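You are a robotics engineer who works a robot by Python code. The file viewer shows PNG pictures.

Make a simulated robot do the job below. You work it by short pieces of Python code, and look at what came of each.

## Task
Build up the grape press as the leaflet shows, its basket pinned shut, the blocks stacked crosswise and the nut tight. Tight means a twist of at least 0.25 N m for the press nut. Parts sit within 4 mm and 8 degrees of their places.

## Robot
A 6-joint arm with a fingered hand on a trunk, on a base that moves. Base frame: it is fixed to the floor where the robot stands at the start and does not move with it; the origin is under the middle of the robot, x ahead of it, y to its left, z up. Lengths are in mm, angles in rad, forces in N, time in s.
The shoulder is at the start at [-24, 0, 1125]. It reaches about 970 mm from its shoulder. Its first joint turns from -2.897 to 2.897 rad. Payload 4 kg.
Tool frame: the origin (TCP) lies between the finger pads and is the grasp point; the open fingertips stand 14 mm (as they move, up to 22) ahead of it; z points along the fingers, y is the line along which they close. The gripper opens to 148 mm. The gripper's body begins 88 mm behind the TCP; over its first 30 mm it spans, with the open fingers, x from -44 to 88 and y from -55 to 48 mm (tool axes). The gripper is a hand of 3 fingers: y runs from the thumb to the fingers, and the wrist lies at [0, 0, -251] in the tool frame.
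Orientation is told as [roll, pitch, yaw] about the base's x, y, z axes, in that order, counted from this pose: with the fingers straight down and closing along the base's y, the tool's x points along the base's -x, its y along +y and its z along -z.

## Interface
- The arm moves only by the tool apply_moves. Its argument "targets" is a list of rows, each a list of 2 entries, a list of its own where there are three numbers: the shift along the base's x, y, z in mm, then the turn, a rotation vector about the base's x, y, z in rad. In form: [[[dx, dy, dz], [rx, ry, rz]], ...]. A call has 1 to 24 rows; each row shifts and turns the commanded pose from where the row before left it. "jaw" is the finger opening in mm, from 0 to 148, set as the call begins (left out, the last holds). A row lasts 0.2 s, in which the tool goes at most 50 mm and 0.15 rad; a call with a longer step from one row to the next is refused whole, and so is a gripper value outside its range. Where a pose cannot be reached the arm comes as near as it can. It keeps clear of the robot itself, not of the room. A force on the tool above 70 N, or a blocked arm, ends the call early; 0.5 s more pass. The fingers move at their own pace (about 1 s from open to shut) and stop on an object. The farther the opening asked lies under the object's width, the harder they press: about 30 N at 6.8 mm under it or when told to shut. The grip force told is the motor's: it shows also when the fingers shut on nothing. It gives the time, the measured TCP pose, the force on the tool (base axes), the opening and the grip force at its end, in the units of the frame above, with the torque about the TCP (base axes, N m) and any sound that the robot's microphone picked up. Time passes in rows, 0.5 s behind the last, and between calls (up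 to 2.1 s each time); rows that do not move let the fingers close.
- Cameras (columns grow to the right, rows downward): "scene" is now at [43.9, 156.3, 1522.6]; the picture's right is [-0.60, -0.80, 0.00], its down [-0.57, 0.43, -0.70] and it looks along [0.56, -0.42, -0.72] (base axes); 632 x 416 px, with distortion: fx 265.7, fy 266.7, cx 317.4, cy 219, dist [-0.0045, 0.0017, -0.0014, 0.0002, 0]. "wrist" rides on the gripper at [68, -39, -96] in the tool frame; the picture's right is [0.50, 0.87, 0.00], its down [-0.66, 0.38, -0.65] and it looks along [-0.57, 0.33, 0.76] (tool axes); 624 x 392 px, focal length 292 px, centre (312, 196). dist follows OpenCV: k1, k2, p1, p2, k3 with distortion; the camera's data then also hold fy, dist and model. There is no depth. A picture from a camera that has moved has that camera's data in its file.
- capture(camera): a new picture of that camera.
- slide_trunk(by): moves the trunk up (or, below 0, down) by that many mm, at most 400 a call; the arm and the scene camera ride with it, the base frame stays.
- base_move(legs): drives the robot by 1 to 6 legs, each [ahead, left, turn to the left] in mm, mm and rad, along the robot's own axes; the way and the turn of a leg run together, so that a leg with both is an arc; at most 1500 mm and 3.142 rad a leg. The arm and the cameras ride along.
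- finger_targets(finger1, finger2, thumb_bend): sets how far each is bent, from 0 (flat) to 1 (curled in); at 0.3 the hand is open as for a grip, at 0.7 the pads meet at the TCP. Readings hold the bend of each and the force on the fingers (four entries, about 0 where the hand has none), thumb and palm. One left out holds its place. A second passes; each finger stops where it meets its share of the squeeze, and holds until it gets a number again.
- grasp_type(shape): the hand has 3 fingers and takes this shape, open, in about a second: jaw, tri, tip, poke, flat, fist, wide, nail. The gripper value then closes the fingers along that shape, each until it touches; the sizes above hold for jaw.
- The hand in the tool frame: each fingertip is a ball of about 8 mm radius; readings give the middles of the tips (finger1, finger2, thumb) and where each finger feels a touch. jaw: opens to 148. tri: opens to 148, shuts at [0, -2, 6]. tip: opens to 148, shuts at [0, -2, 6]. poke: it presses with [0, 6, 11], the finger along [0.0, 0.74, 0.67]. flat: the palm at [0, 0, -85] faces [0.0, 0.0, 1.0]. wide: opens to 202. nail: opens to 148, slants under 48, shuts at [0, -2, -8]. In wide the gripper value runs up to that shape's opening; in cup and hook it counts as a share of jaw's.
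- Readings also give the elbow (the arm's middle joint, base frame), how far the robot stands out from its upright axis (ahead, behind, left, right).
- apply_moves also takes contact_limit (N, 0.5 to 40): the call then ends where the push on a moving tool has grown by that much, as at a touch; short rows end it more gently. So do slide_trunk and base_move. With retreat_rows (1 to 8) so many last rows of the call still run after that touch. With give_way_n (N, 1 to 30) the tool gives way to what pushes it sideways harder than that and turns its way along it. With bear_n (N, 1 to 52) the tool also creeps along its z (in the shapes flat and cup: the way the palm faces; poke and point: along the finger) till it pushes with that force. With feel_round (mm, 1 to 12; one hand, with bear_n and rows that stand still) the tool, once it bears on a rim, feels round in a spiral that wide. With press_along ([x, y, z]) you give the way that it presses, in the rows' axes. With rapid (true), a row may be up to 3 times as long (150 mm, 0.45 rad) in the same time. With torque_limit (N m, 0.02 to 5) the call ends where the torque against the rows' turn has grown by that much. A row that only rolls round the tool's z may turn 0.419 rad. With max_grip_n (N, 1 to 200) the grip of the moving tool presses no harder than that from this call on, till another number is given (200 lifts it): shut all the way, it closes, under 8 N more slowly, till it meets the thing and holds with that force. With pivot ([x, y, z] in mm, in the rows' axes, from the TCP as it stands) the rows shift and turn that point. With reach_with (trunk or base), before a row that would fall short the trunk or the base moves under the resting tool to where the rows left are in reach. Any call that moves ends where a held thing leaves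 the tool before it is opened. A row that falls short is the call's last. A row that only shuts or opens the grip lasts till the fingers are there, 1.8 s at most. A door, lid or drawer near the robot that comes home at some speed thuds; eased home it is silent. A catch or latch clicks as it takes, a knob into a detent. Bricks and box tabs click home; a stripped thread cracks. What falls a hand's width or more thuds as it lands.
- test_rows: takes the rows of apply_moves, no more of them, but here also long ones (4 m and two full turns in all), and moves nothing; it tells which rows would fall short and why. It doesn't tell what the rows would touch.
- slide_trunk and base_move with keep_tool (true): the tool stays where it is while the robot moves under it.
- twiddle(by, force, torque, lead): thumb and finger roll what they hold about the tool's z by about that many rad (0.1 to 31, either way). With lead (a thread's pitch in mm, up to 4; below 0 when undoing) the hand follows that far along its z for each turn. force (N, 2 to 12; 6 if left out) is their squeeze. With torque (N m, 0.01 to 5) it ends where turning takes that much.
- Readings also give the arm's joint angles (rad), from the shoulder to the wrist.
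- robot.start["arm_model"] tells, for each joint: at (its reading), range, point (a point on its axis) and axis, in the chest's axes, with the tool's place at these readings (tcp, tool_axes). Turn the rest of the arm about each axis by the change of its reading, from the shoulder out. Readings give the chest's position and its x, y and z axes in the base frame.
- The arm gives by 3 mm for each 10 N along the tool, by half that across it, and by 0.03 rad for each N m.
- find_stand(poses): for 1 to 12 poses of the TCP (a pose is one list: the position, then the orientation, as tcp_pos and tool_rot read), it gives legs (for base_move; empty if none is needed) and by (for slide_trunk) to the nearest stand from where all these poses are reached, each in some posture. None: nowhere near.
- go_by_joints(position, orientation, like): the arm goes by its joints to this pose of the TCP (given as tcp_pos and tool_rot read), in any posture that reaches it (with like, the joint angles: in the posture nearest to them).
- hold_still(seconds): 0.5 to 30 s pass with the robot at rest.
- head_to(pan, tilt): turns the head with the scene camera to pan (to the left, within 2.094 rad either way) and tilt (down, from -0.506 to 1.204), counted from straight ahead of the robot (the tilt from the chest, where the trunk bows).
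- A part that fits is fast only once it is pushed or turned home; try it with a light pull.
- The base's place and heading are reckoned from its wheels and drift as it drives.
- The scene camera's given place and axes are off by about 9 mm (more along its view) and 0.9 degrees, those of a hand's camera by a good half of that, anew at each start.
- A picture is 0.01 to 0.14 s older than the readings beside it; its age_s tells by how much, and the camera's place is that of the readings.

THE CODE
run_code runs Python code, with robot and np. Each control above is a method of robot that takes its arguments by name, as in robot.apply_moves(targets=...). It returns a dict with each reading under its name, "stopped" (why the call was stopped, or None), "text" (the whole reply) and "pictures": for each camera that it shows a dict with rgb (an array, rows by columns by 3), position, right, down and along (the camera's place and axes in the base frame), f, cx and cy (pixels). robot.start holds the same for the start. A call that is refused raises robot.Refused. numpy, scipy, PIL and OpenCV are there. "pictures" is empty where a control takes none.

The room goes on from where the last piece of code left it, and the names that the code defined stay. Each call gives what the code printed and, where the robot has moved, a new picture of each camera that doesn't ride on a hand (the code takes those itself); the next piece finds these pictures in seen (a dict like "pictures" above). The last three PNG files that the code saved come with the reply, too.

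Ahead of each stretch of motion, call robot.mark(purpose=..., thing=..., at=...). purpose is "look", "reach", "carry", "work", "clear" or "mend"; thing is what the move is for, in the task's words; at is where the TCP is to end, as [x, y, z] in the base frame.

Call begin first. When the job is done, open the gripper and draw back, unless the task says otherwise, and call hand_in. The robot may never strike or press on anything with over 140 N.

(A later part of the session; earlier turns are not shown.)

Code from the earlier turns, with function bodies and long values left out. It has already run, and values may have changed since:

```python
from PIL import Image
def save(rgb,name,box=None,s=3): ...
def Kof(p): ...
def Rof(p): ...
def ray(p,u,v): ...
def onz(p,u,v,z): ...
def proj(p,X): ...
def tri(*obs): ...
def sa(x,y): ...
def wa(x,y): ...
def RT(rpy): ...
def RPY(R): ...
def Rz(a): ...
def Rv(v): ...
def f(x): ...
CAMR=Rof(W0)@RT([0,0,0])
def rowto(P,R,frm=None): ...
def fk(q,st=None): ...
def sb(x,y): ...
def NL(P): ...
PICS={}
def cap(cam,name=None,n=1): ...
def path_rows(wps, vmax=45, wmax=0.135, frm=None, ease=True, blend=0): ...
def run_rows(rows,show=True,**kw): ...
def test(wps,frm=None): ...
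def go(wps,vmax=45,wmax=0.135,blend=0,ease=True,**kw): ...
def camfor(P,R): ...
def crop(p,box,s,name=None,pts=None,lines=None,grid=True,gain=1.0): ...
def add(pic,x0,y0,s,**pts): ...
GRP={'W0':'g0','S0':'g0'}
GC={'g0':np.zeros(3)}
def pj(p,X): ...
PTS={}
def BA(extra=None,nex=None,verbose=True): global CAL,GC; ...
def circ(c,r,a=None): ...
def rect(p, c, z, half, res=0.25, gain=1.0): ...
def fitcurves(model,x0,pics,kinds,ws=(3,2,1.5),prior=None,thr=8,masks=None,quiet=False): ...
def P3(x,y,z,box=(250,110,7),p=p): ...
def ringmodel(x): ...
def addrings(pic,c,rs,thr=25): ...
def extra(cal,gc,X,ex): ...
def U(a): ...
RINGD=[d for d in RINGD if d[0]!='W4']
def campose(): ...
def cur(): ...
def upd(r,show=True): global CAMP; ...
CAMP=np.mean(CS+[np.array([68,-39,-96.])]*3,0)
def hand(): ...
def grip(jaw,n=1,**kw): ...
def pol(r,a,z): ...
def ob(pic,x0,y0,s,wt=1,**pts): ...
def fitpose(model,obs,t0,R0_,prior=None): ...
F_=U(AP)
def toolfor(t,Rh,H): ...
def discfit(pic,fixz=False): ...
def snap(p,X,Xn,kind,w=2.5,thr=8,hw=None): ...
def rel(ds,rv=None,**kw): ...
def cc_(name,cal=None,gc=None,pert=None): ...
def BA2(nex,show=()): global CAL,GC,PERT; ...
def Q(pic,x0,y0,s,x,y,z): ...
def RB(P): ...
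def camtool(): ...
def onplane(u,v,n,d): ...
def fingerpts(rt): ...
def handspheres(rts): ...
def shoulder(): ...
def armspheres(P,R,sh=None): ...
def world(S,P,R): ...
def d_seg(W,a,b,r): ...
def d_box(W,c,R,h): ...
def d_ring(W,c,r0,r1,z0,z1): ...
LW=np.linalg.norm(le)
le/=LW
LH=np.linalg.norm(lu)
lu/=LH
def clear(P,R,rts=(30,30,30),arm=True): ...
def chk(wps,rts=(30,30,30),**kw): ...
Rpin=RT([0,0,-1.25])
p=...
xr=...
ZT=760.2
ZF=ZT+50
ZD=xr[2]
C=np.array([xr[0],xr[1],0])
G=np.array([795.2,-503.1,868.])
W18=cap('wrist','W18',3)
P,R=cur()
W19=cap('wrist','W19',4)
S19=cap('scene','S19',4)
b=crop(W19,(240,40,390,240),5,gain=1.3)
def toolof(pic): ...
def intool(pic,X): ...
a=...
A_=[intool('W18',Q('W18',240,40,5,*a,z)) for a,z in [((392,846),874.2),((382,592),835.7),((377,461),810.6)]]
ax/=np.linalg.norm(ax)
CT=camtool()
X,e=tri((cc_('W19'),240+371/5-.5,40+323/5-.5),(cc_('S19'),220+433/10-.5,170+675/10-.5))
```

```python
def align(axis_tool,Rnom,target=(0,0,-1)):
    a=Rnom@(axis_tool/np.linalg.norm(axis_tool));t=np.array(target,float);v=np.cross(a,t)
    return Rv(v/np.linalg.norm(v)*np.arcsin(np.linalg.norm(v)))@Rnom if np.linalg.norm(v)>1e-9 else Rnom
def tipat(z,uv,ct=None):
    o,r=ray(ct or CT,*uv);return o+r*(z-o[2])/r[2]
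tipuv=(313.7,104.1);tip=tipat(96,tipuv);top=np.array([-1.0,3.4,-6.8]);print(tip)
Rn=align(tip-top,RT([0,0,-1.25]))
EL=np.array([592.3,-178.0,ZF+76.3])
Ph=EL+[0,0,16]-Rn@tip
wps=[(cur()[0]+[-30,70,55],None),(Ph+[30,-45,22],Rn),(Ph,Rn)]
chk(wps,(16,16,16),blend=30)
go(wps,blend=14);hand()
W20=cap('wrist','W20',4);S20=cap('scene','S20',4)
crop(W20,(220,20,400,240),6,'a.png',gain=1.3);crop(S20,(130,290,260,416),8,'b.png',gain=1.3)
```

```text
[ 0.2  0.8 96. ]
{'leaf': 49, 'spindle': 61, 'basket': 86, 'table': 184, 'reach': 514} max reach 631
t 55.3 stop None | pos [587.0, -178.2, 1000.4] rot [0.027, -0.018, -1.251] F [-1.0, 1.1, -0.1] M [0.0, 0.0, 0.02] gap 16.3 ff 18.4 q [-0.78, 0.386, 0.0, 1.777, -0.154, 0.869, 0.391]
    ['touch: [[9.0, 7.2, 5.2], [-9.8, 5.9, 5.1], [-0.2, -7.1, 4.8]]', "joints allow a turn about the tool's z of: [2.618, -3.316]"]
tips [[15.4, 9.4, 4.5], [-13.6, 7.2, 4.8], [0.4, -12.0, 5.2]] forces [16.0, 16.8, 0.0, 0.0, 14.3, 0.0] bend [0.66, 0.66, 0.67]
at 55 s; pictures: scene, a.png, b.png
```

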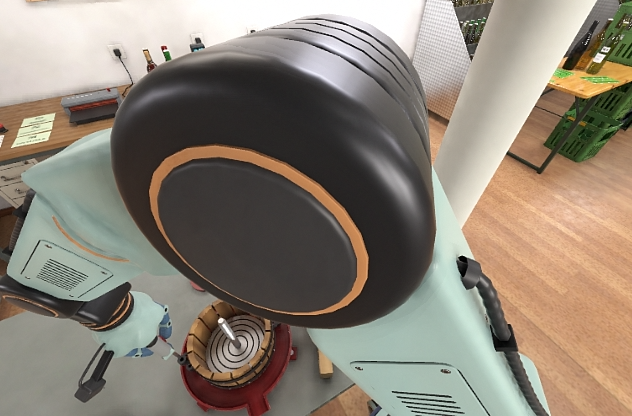

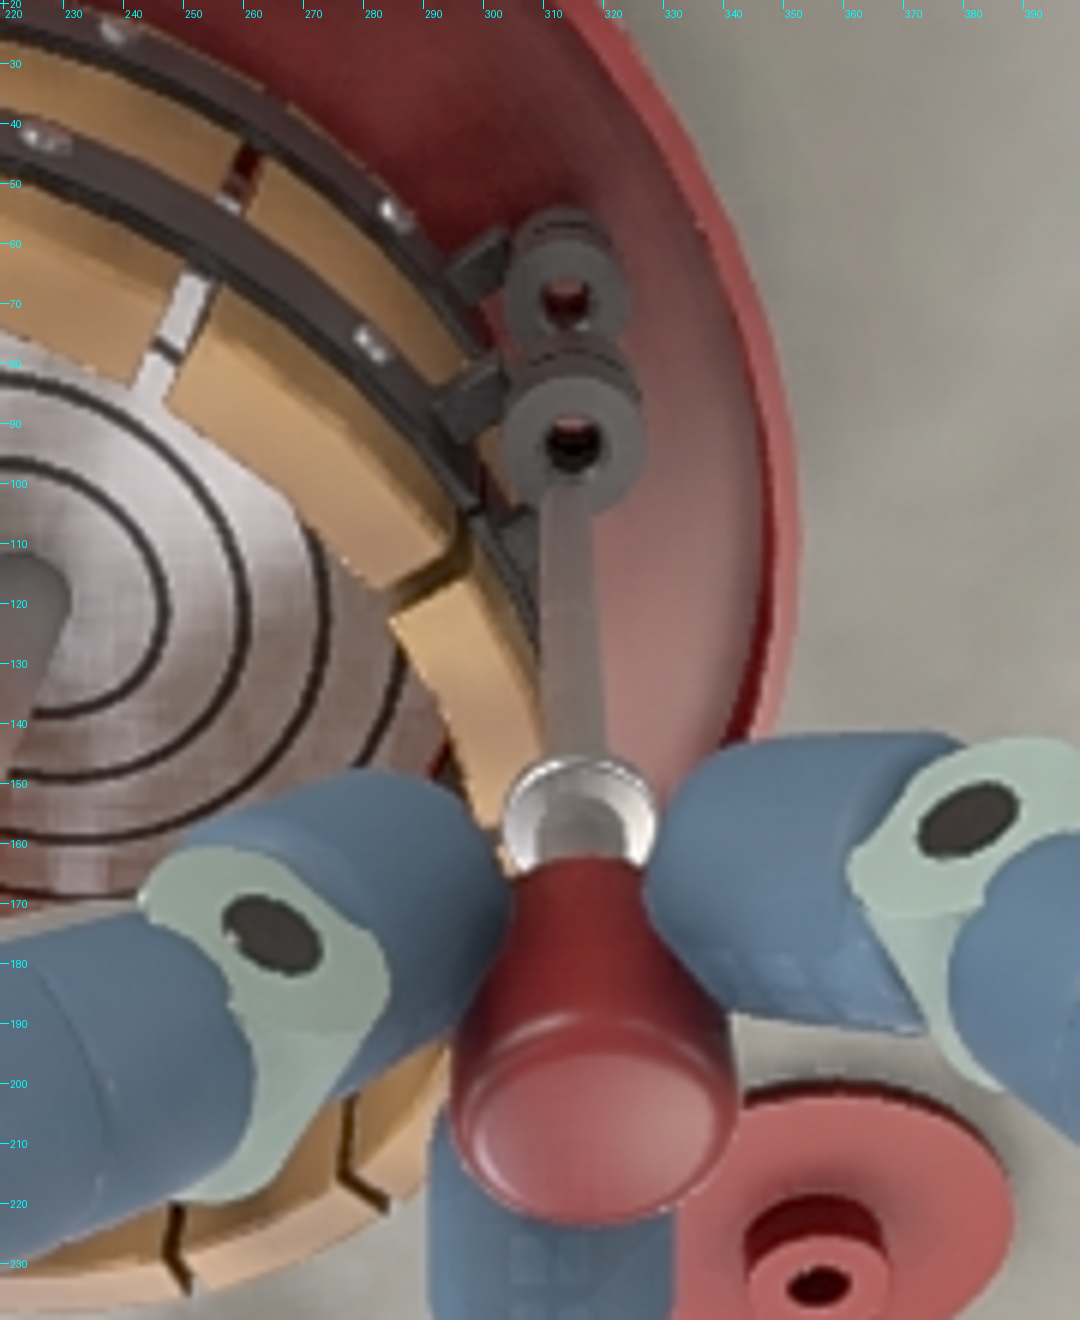

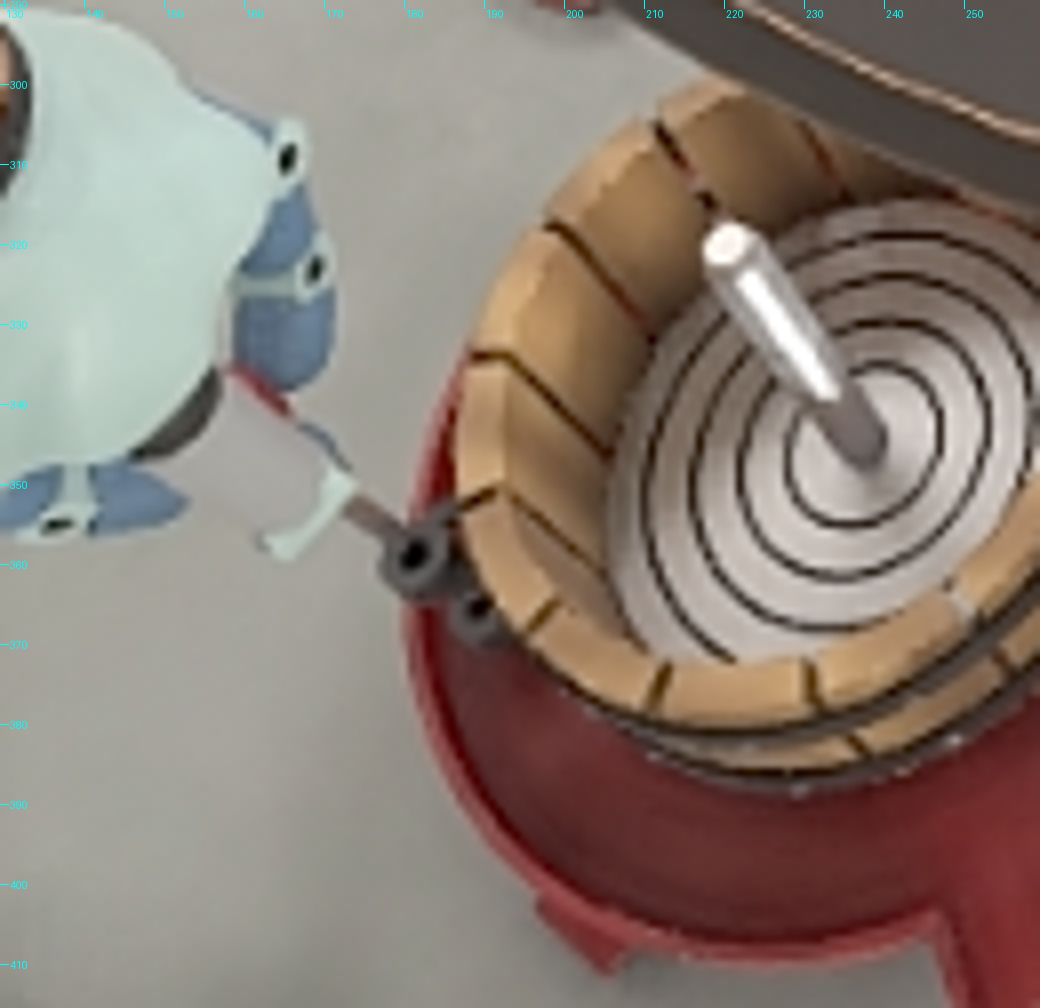

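```python
E=Q('W20',220,20,6,573,443,ZF+76.3);E2=Q('W20',220,20,6,568,300,ZF+26.2);print(E,E2)
ps=cc_('S20');du=np.array([130+414/8-.5,290+554/8-.5])-pj(ps,E)[0];print('scene offset',du)
P,R=toolof('W20')
lines=[]
for z in (90,96,102):
    t=tipat(z,tipuv);Xs=np.array([P+R@(top+(t-top)*s) for s in np.linspace(0.5,1,5)]);lines.append(pj(ps,Xs)+du);print(z,'tip-eye',P+R@t-E,'dir',R@(t-top)/np.linalg.norm(t-top)*100)
S20b=cap('scene',None,12)
a=crop(S20b,(164,342,194,370),28,lines=lines,gain=1.2);b=crop(S20b,(164,342,194,370),28,gain=1.2)
Image.fromarray(np.hstack([np.array(a),np.array(b)])).save('a.png')
```

```text
[ 592.6 -179.5  886.5] [ 592.7 -179.2  836.4]
scene offset [-0.4  0.3]
90 tip-eye [-2.6  0.5 23.1] dir [  -1.9    1.4 -100. ]
96 tip-eye [-0.5 -1.2 17.2] dir [   0.3   -0.4 -100. ]
102 tip-eye [ 1.6 -2.9 11.3] dir [   2.2   -2.  -100. ]
at 55 s; pictures: a.png
```

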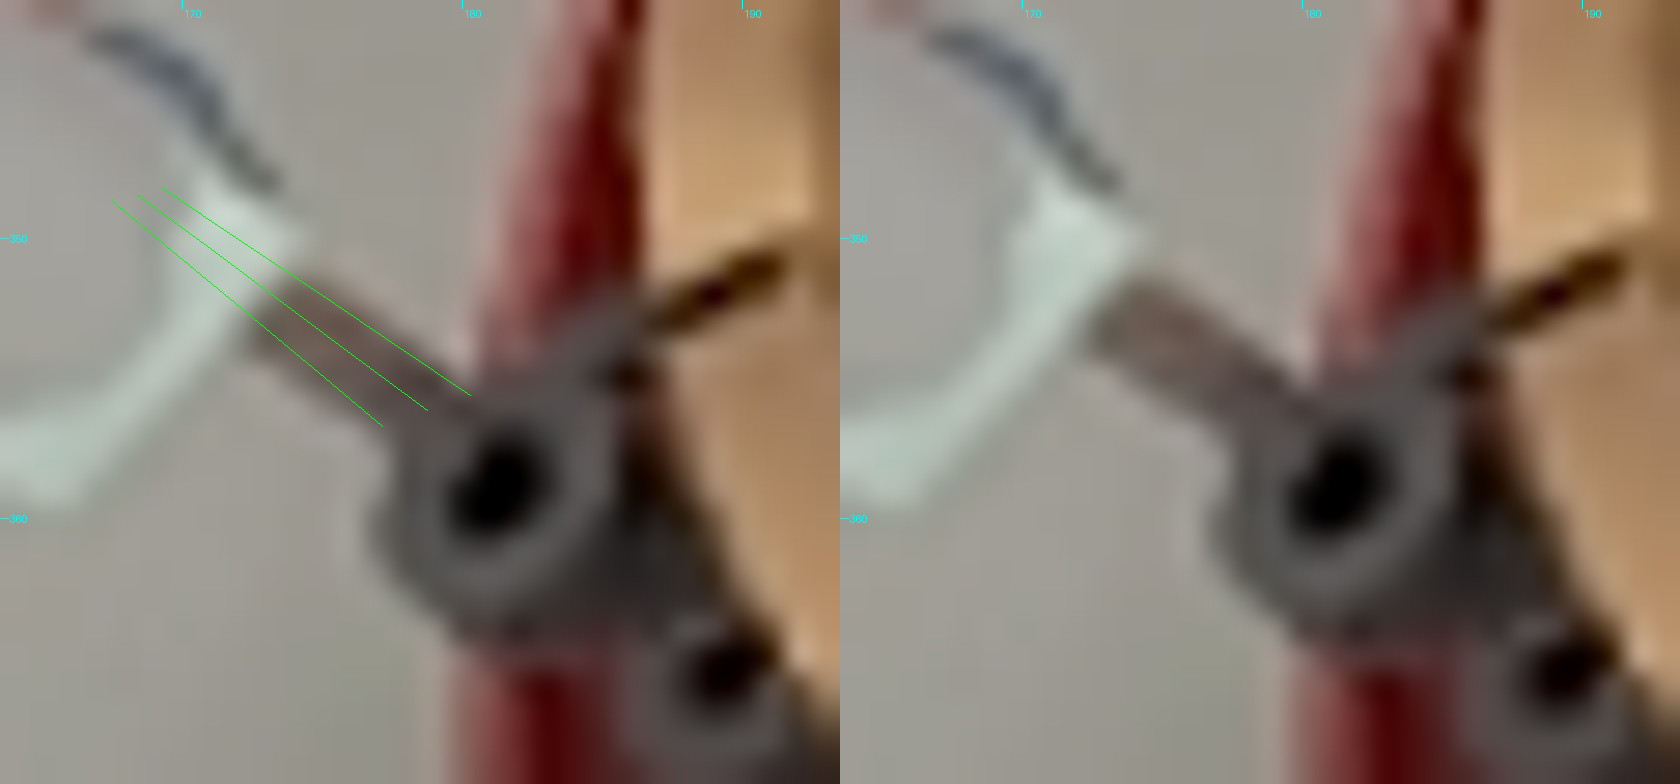

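```python
robot.mark(purpose='work',thing='pin',at=(cur()[0]+[0.5,1.2,-81]).tolist())
z0=cur()[0][2]
r=rel([[0.5,1.2,-5]]+[[0,0,-5]]*6,contact_limit=3);print(cur()[0][2]-z0)
if not r['stopped']:
    r=rel([[0,0,-5]]*8+[[0,0,-3]]*3,contact_limit=3);print(cur()[0][2]-z0)
hand();W21=cap('wrist','W21',4);crop(W21,(220,20,400,240),6,'a.png',gain=1.3)
```

```text
t 57.1 stop None | pos [588.5, -178.2, 964.7] rot [0.027, -0.016, -1.251] F [-0.4, -0.4, 0.0] M [-0.01, 0.02, 0.0] gap 16.5 ff 17.7 q [-0.775, 0.443, 0.0, 1.798, -0.162, 0.791, 0.401]
    ['touch: [[10.3, 7.0, 5.5], [-10.4, 6.4, 5.0], [0.4, -7.6, 4.8]]', "joints allow a turn about the tool's z of: [2.618, -3.316]"]
-36.49812748495924
t 60.0 stop stopped in row 11: the force on the tool changed by as much as was asked; the commanded pose now lies on the row's line, as far along as the tool got | pos [587.6, -176.8, 918.4] rot [0.027, -0.016, -1.251] F [-0.7, -0.3, 1.9] M [-0.02, 0.01, 0.02] gap 16.5 ff 18.3 q [-0.766, 0.522, 0.0, 1.822, -0.18, 0.688, 0.417]
    ['touch: [[9.8, 7.3, 6.2], [-10.0, 6.3, 5.1], [-0.1, -7.5, 5.0]]', "joints allow a turn about the tool's z of: [2.443, -3.316]", "stopped in row 11: the force on the tool changed by as much as was asked; the commanded pose now lies on the row's line, as far along as the tool got"]
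-81.12977337050665
tips [[13.4, 9.1, 4.8], [-13.6, 7.2, 4.8], [0.4, -12.0, 5.2]] forces [17.9, 18.4, 0.1, 0.0, 15.0, 0.1] bend [0.66, 0.66, 0.67]
at 60 s; pictures: scene, a.png
```

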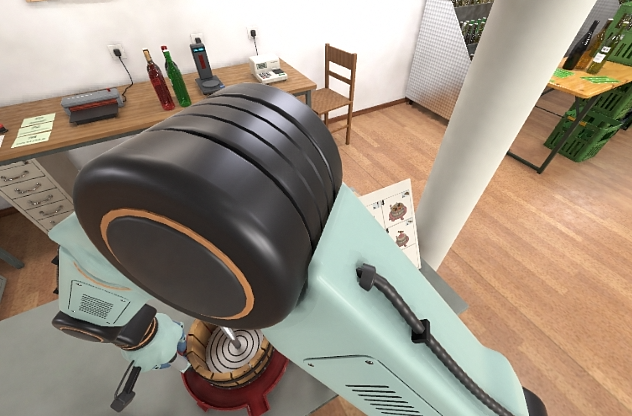

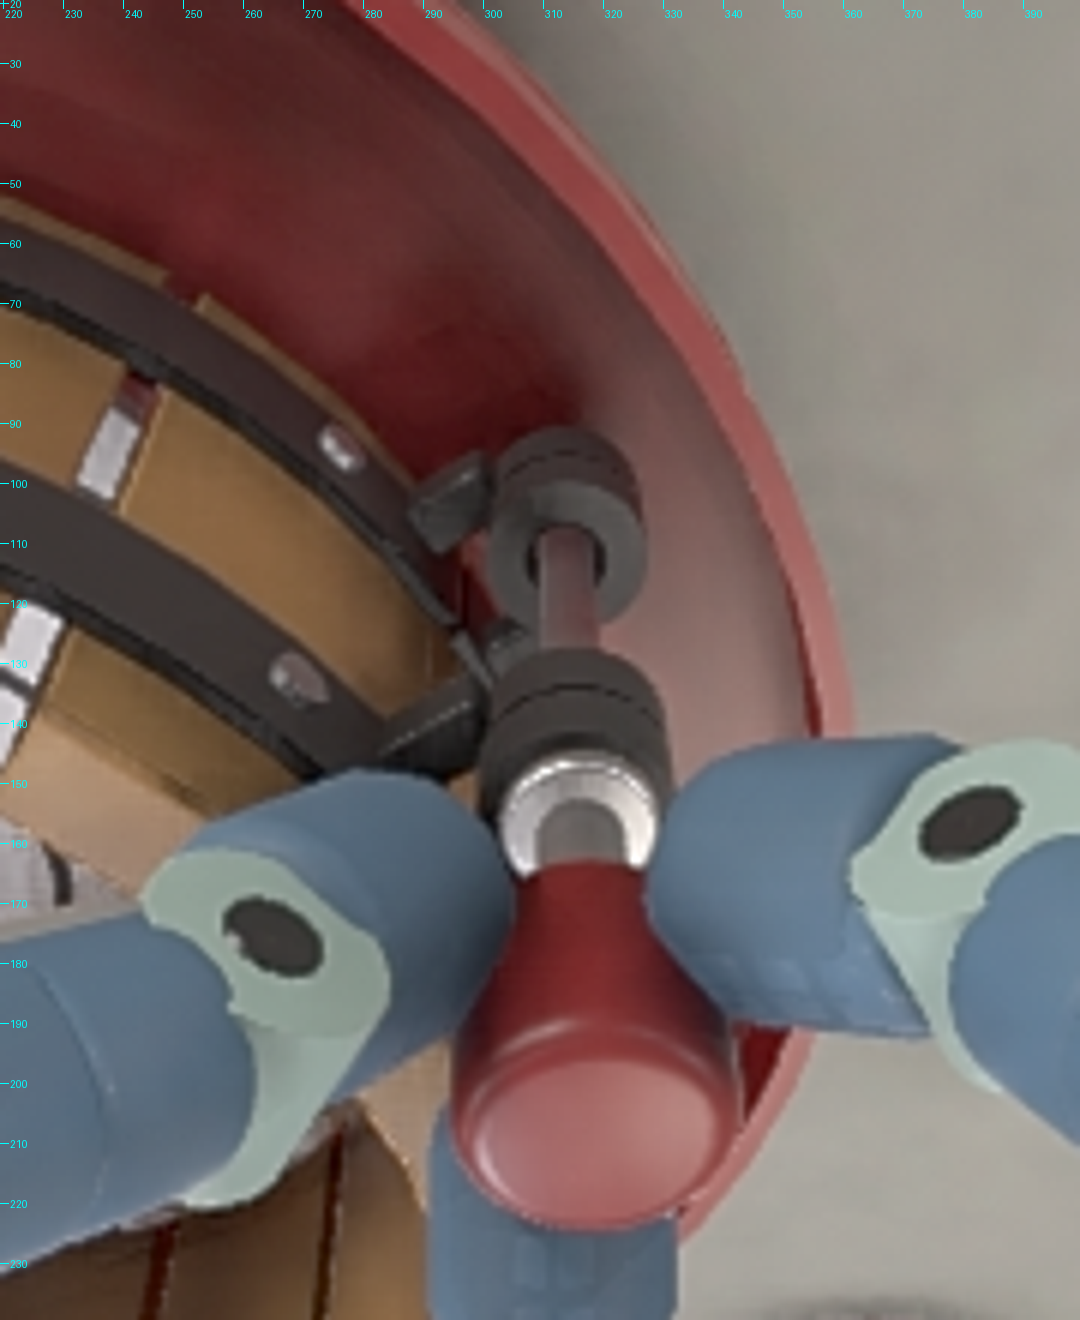

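```python
robot.mark(purpose='clear',thing='pin',at=(cur()[0]+[0,0,40]).tolist())
grip(38);P,R=cur()
G=np.array([785.6,-551.2,868.])
wps=[(P+[0,0,45],R),([690,-240,975],Rpin),([780,-450,965],Rpin),(G+[0,0,50],Rpin)]
chk(wps+[(G,Rpin)],(27,27,27),blend=30)
robot.mark(purpose='reach',thing='second pin',at=G.tolist())
go(wps,blend=14);hand()
W22=cap('wrist','W22',4);S22=cap('scene','S22',3)
crop(W22,(230,20,420,225),6,'a.png',gain=1.3);crop(S22,(165,280,300,416),8,'b.png',gain=1.3);crop(W22,(0,0,624,392),2.5,'c.png')
```

```text
t 61.0 stop None | pos [587.6, -176.7, 917.9] rot [0.027, -0.016, -1.251] F [0.0, -0.2, -0.5] M [0.02, 0.0, -0.02] gap 40.4 ff 0.1 q [-0.766, 0.522, 0.0, 1.822, -0.18, 0.688, 0.417]
    ['mean force: [0.19, -0.16, 0.99]', "joints allow a turn about the tool's z of: [2.443, -3.316]"]
tips [[23.7, 14.3, 5.9], [-24.2, 14.4, 6.3], [-0.1, -26.9, 4.8]] forces [0.0, 0.1, 0.1, 0.0, 0.0, 0.0] bend [0.6, 0.6, 0.59]
{'leaf': 29, 'spindle': 56, 'basket': 20, 'table': 94, 'reach': 503} max reach 626
t 64.2 stop None | pos [784.0, -548.7, 919.6] rot [0.001, -0.003, -1.248] F [0.2, 0.4, 0.0] M [0.01, 0.03, -0.01] gap 41.2 ff 0.0 q [-0.012, 0.764, 0.0, 1.262, -0.005, 0.983, -0.469]
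    ["joints allow a turn about the tool's z of: [3.491, -2.443]"]
tips [[23.7, 14.3, 5.9], [-24.2, 14.4, 6.3], [-0.1, -26.9, 4.8]] forces [0.0, 0.0, 0.1, 0.0, 0.1, 0.1] bend [0.6, 0.6, 0.59]
at 64 s; pictures: scene, a.png, b.png, c.png
```

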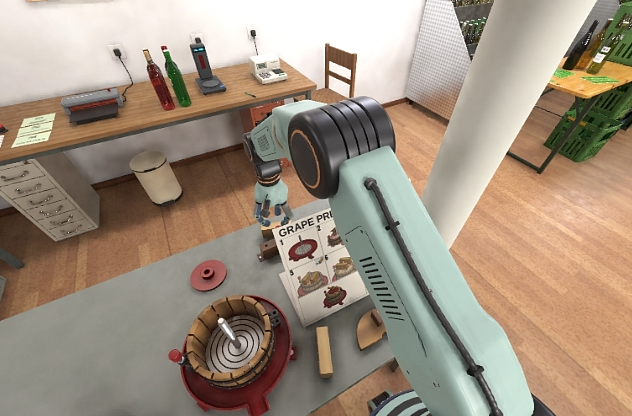

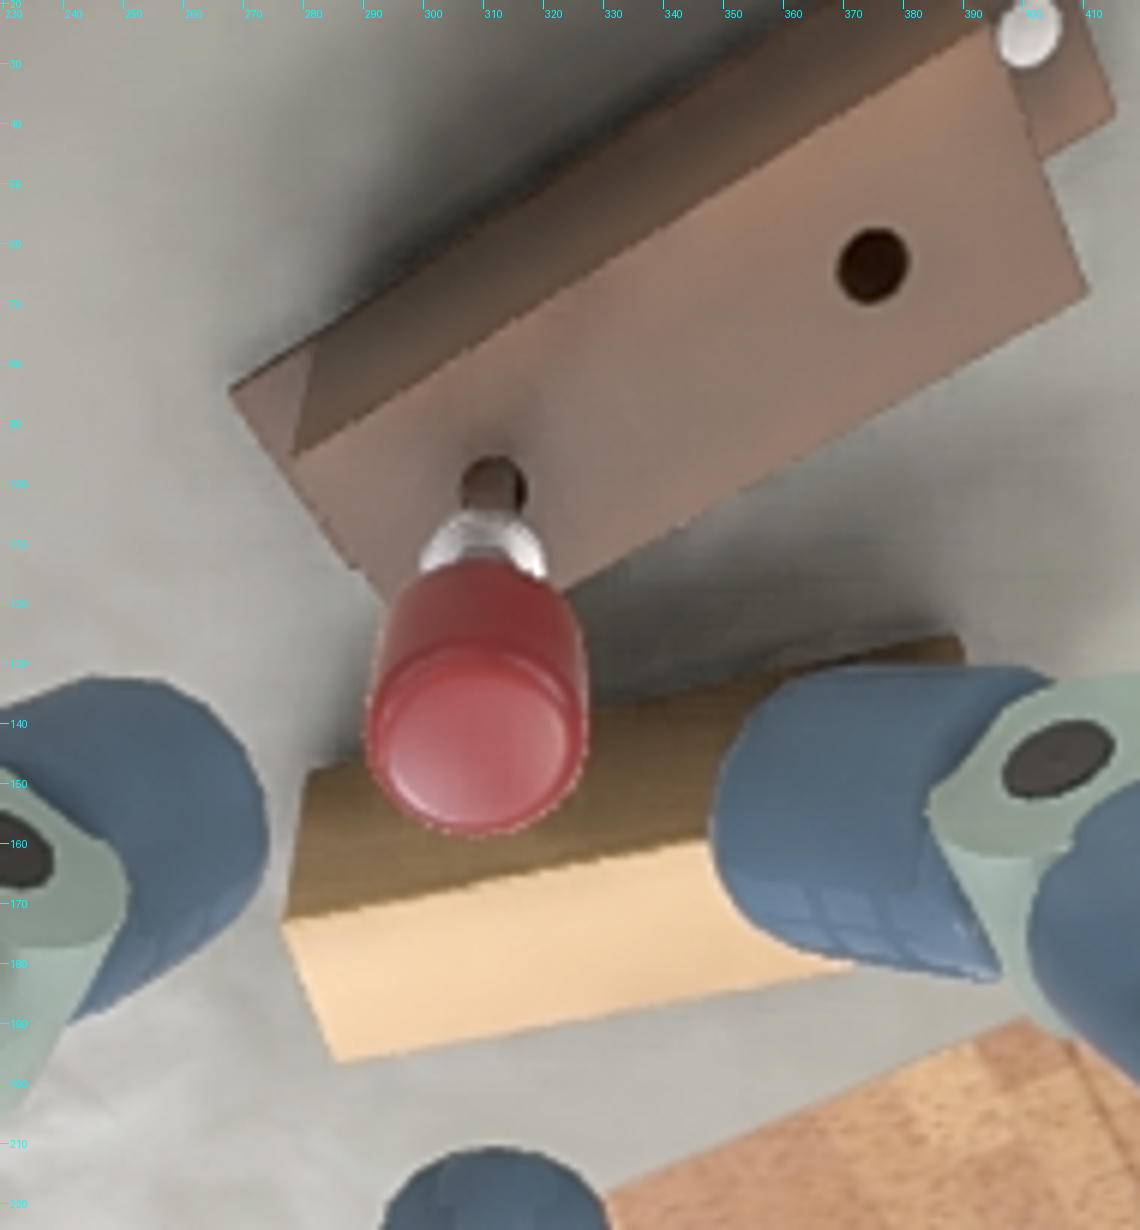

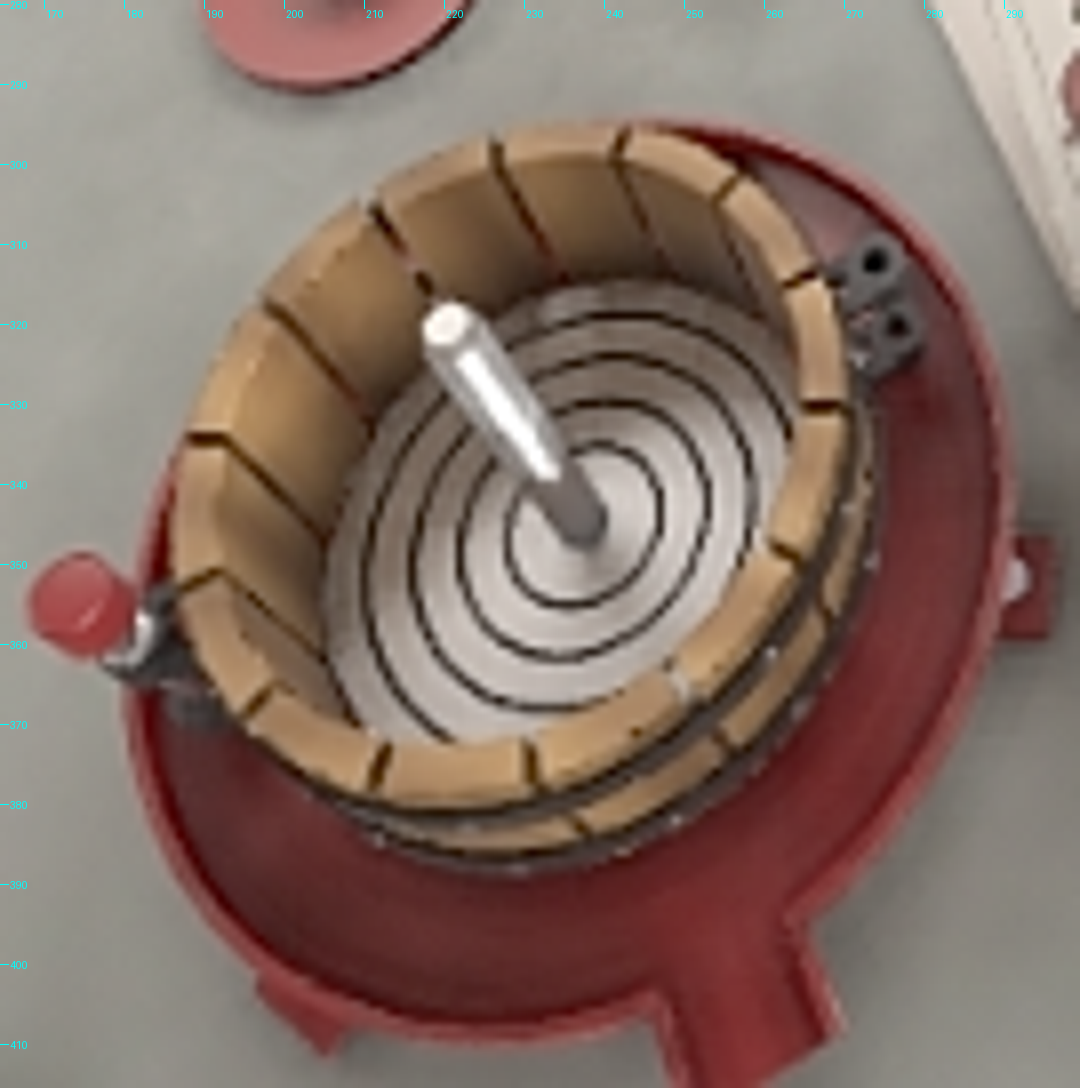

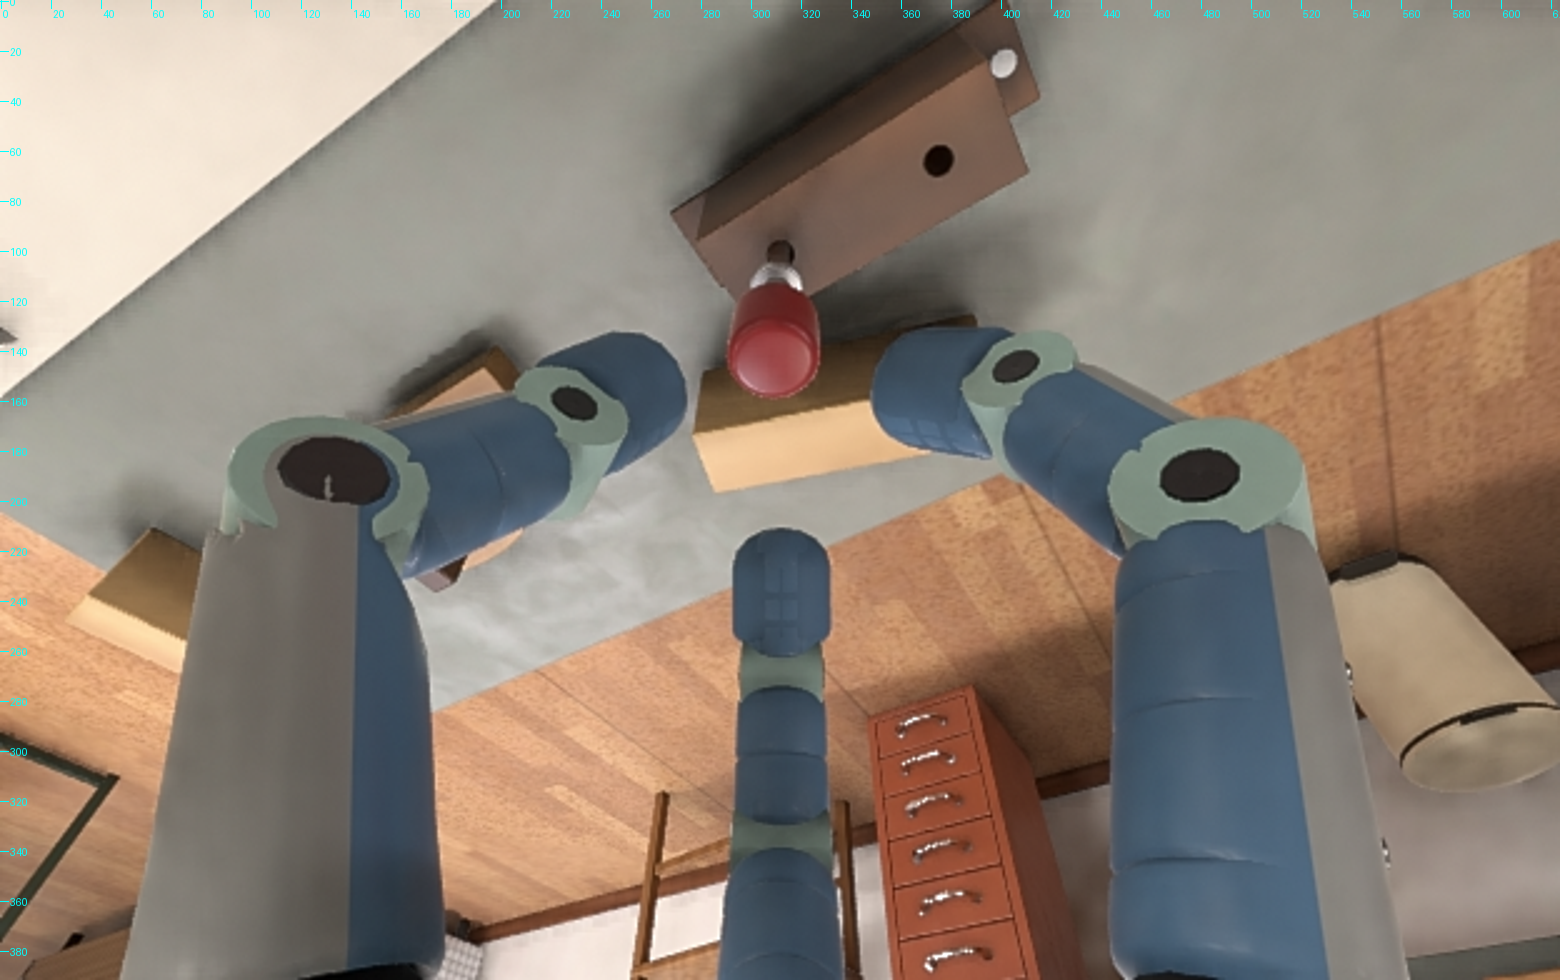

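```python
h=Q('W22',230,20,6,494,491,810.6);t=Q('W22',230,20,6,477,745,874.2);print(h,t)
G=(h+t)/2-Rpin@np.array([-0.5,2.5,0]);G[2]=867.5
go([(G,Rpin)],vmax=25)
grip(0,n=2)
W23=cap('wrist','W23',3)
robot.mark(purpose='carry',thing='second pin',at=[554,-391,919])
rel([[0,0,8],[0,0,14],[0,0,20],[0,0,20],[0,0,14],[0,0,6]]);hand()
W24=cap('wrist','W24',4)
a=crop(W23,(240,40,390,240),5,gain=1.3);b=crop(W24,(240,40,390,240),5,gain=1.3)
Image.fromarray(np.hstack([np.array(a),np.array(b)])).save('a.png')
```

```text
[ 788.3 -553.1  810.6] [ 786.  -552.9  874.2]
t 65.7 stop None | pos [782.9, -553.4, 866.8] rot [-0.001, -0.004, -1.257] F [-0.2, 0.3, -0.3] M [0.0, 0.02, 0.02] gap 41.2 ff 0.0 q [-0.003, 0.843, 0.0, 1.272, -0.005, 0.894, -0.468]
    ["joints allow a turn about the tool's z of: [3.491, -2.443]"]
t 67.4 stop None | pos [783.3, -553.3, 866.7] rot [0.001, -0.004, -1.257] F [1.4, 0.0, 0.5] M [-0.01, -0.04, -0.02] gap 18.7 ff 17.9 q [-0.005, 0.843, 0.0, 1.272, -0.005, 0.892, -0.468]
    ['mean force: [-0.05, -0.15, 0.08]', 'touch: [[10.5, 4.9, 4.9], [-8.2, 3.9, 4.6], [0.3, -10.0, 5.0]]', "joints allow a turn about the tool's z of: [3.491, -2.443]"]
tips [[13.9, 8.3, 5.4], [-12.3, 7.2, 5.2], [-0.3, -14.9, 5.6]] forces [15.1, 15.6, 0.0, 0.0, 14.4, 0.0] bend [0.66, 0.67, 0.65]
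t 69.0 stop None | pos [783.8, -552.6, 948.0] rot [0.001, -0.004, -1.257] F [0.0, 0.3, -1.4] M [0.01, -0.01, 0.0] gap 18.7 ff 17.8 q [-0.005, 0.723, 0.0, 1.251, -0.005, 1.035, -0.468]
    ['touch: [[9.9, 4.9, 5.1], [-7.9, 3.6, 5.1], [-0.2, -9.6, 4.9]]', "joints allow a turn about the tool's z of: [3.491, -2.443]"]
tips [[13.9, 8.3, 5.4], [-12.3, 7.2, 5.2], [-0.3, -14.9, 5.6]] forces [15.2, 15.4, 0.0, 0.0, 14.9, 0.0] bend [0.66, 0.67, 0.65]
at 69 s; pictures: scene, a.png
```

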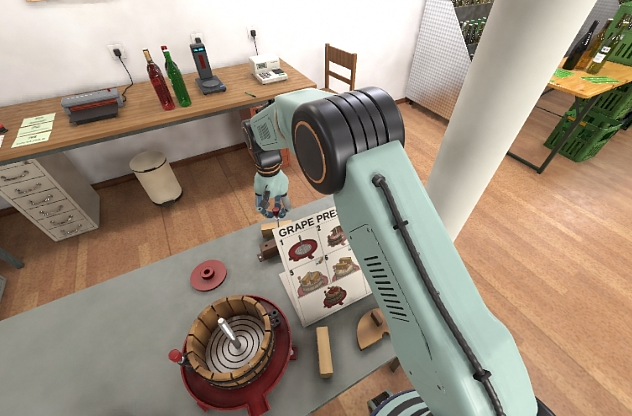

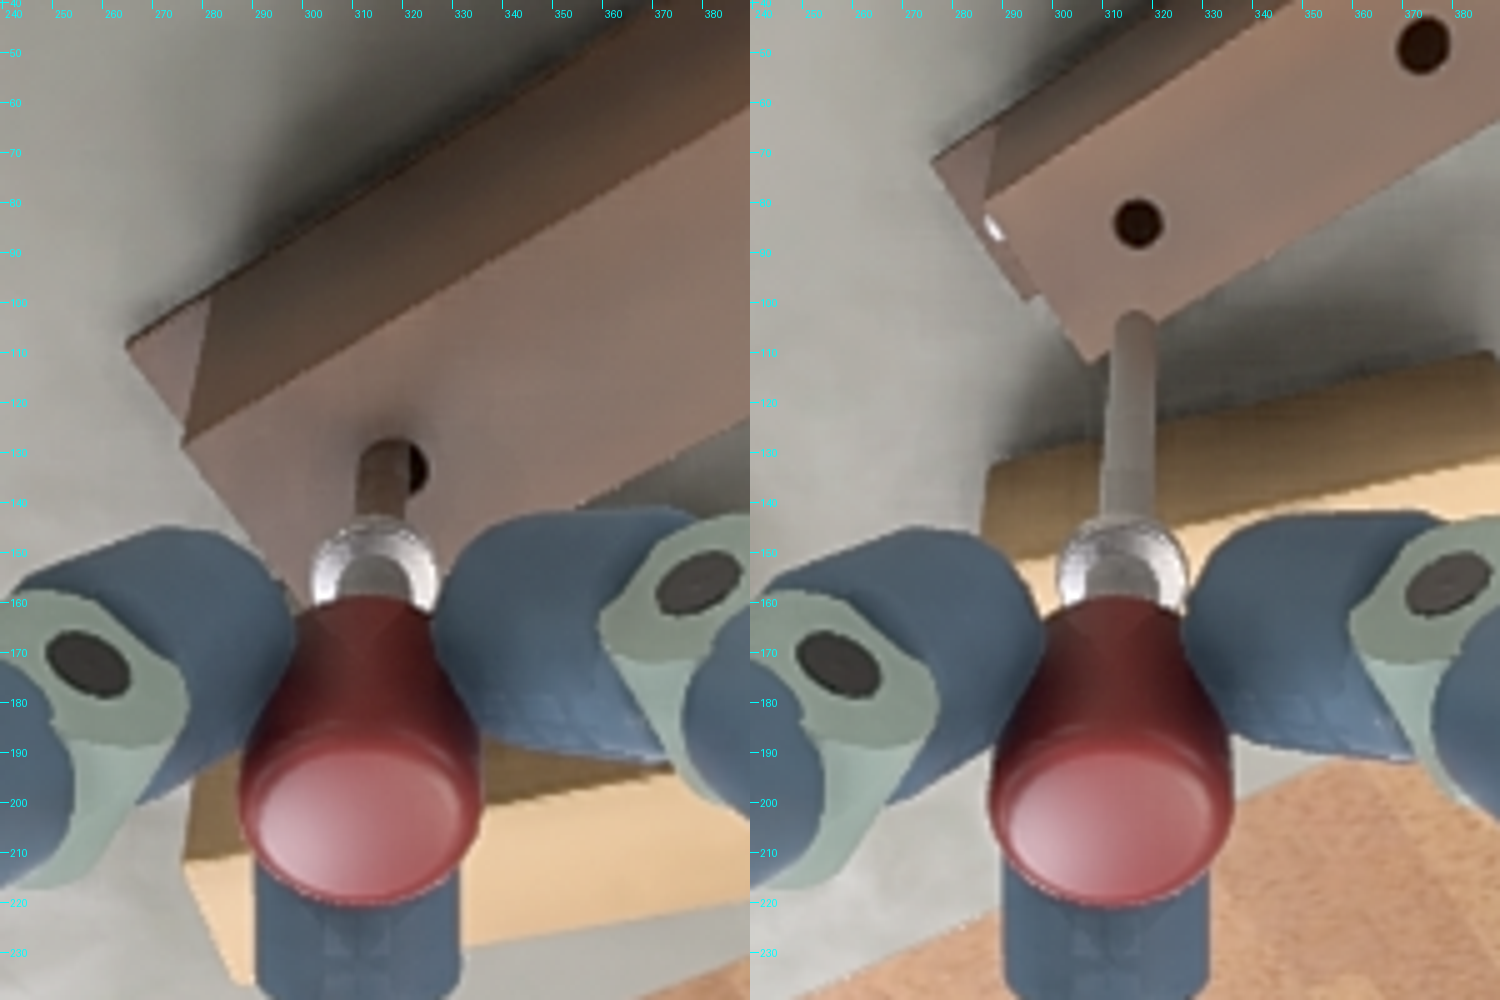

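```python
dz=toolof('W23')[0][2]-toolof('W18')[0][2];print(dz)
tipuv=(240+386/5-.5,40+328/5-.5);tip=tipat(96+dz,tipuv);top=tipat(-6.8+dz,(240+361/5-.5,40+830/5-.5))+[0.7,-0.4,0];print(tip,top)
Rn=align(tip-top,RT([0,0,-1.25]))
ER=np.array([554.3,-391.3,ZF+76.3]);Ph=ER+[0,0,16]-Rn@tip
wps=[([790,-470,985],None),([740,-372,1018],Rn),([600,-372,1018],Rn),(Ph,Rn)]
chk(wps,(16,16,16),blend=30)
go(wps,blend=12);hand()
W25=cap('wrist','W25',4);S25=cap('scene','S25',8)
crop(W25,(220,20,400,240),6,'a.png',gain=1.3);crop(S25,(220,260,320,360),10,'b.png',gain=1.3);crop(W25,(0,0,624,392),2.5,'c.png')
```

```text
-0.6028912763944163
[ 0.8  2.9 95.4] [-0.2 -0.1 -7.4]
{'leaf': 41, 'spindle': 74, 'basket': 85, 'table': 180, 'reach': 417} max reach 631
t 71.7 stop None | pos [552.7, -390.5, 997.5] rot [-0.027, -0.011, -1.248] F [-0.1, -0.1, -0.9] M [-0.02, 0.01, 0.0] gap 18.9 ff 18.0 q [-0.351, 0.143, 0.0, 2.128, -0.086, 0.771, -0.072]
    ['touch: [[11.2, 5.1, 4.9], [-8.3, 4.8, 4.9], [0.8, -9.7, 4.9]]', "joints allow a turn about the tool's z of: [2.967, -2.793]"]
tips [[13.9, 8.3, 5.4], [-12.3, 7.2, 5.2], [-0.3, -14.9, 5.6]] forces [15.8, 14.7, 0.0, 0.0, 15.1, 0.0] bend [0.66, 0.67, 0.65]
at 72 s; pictures: scene, a.png, b.png, c.png
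```

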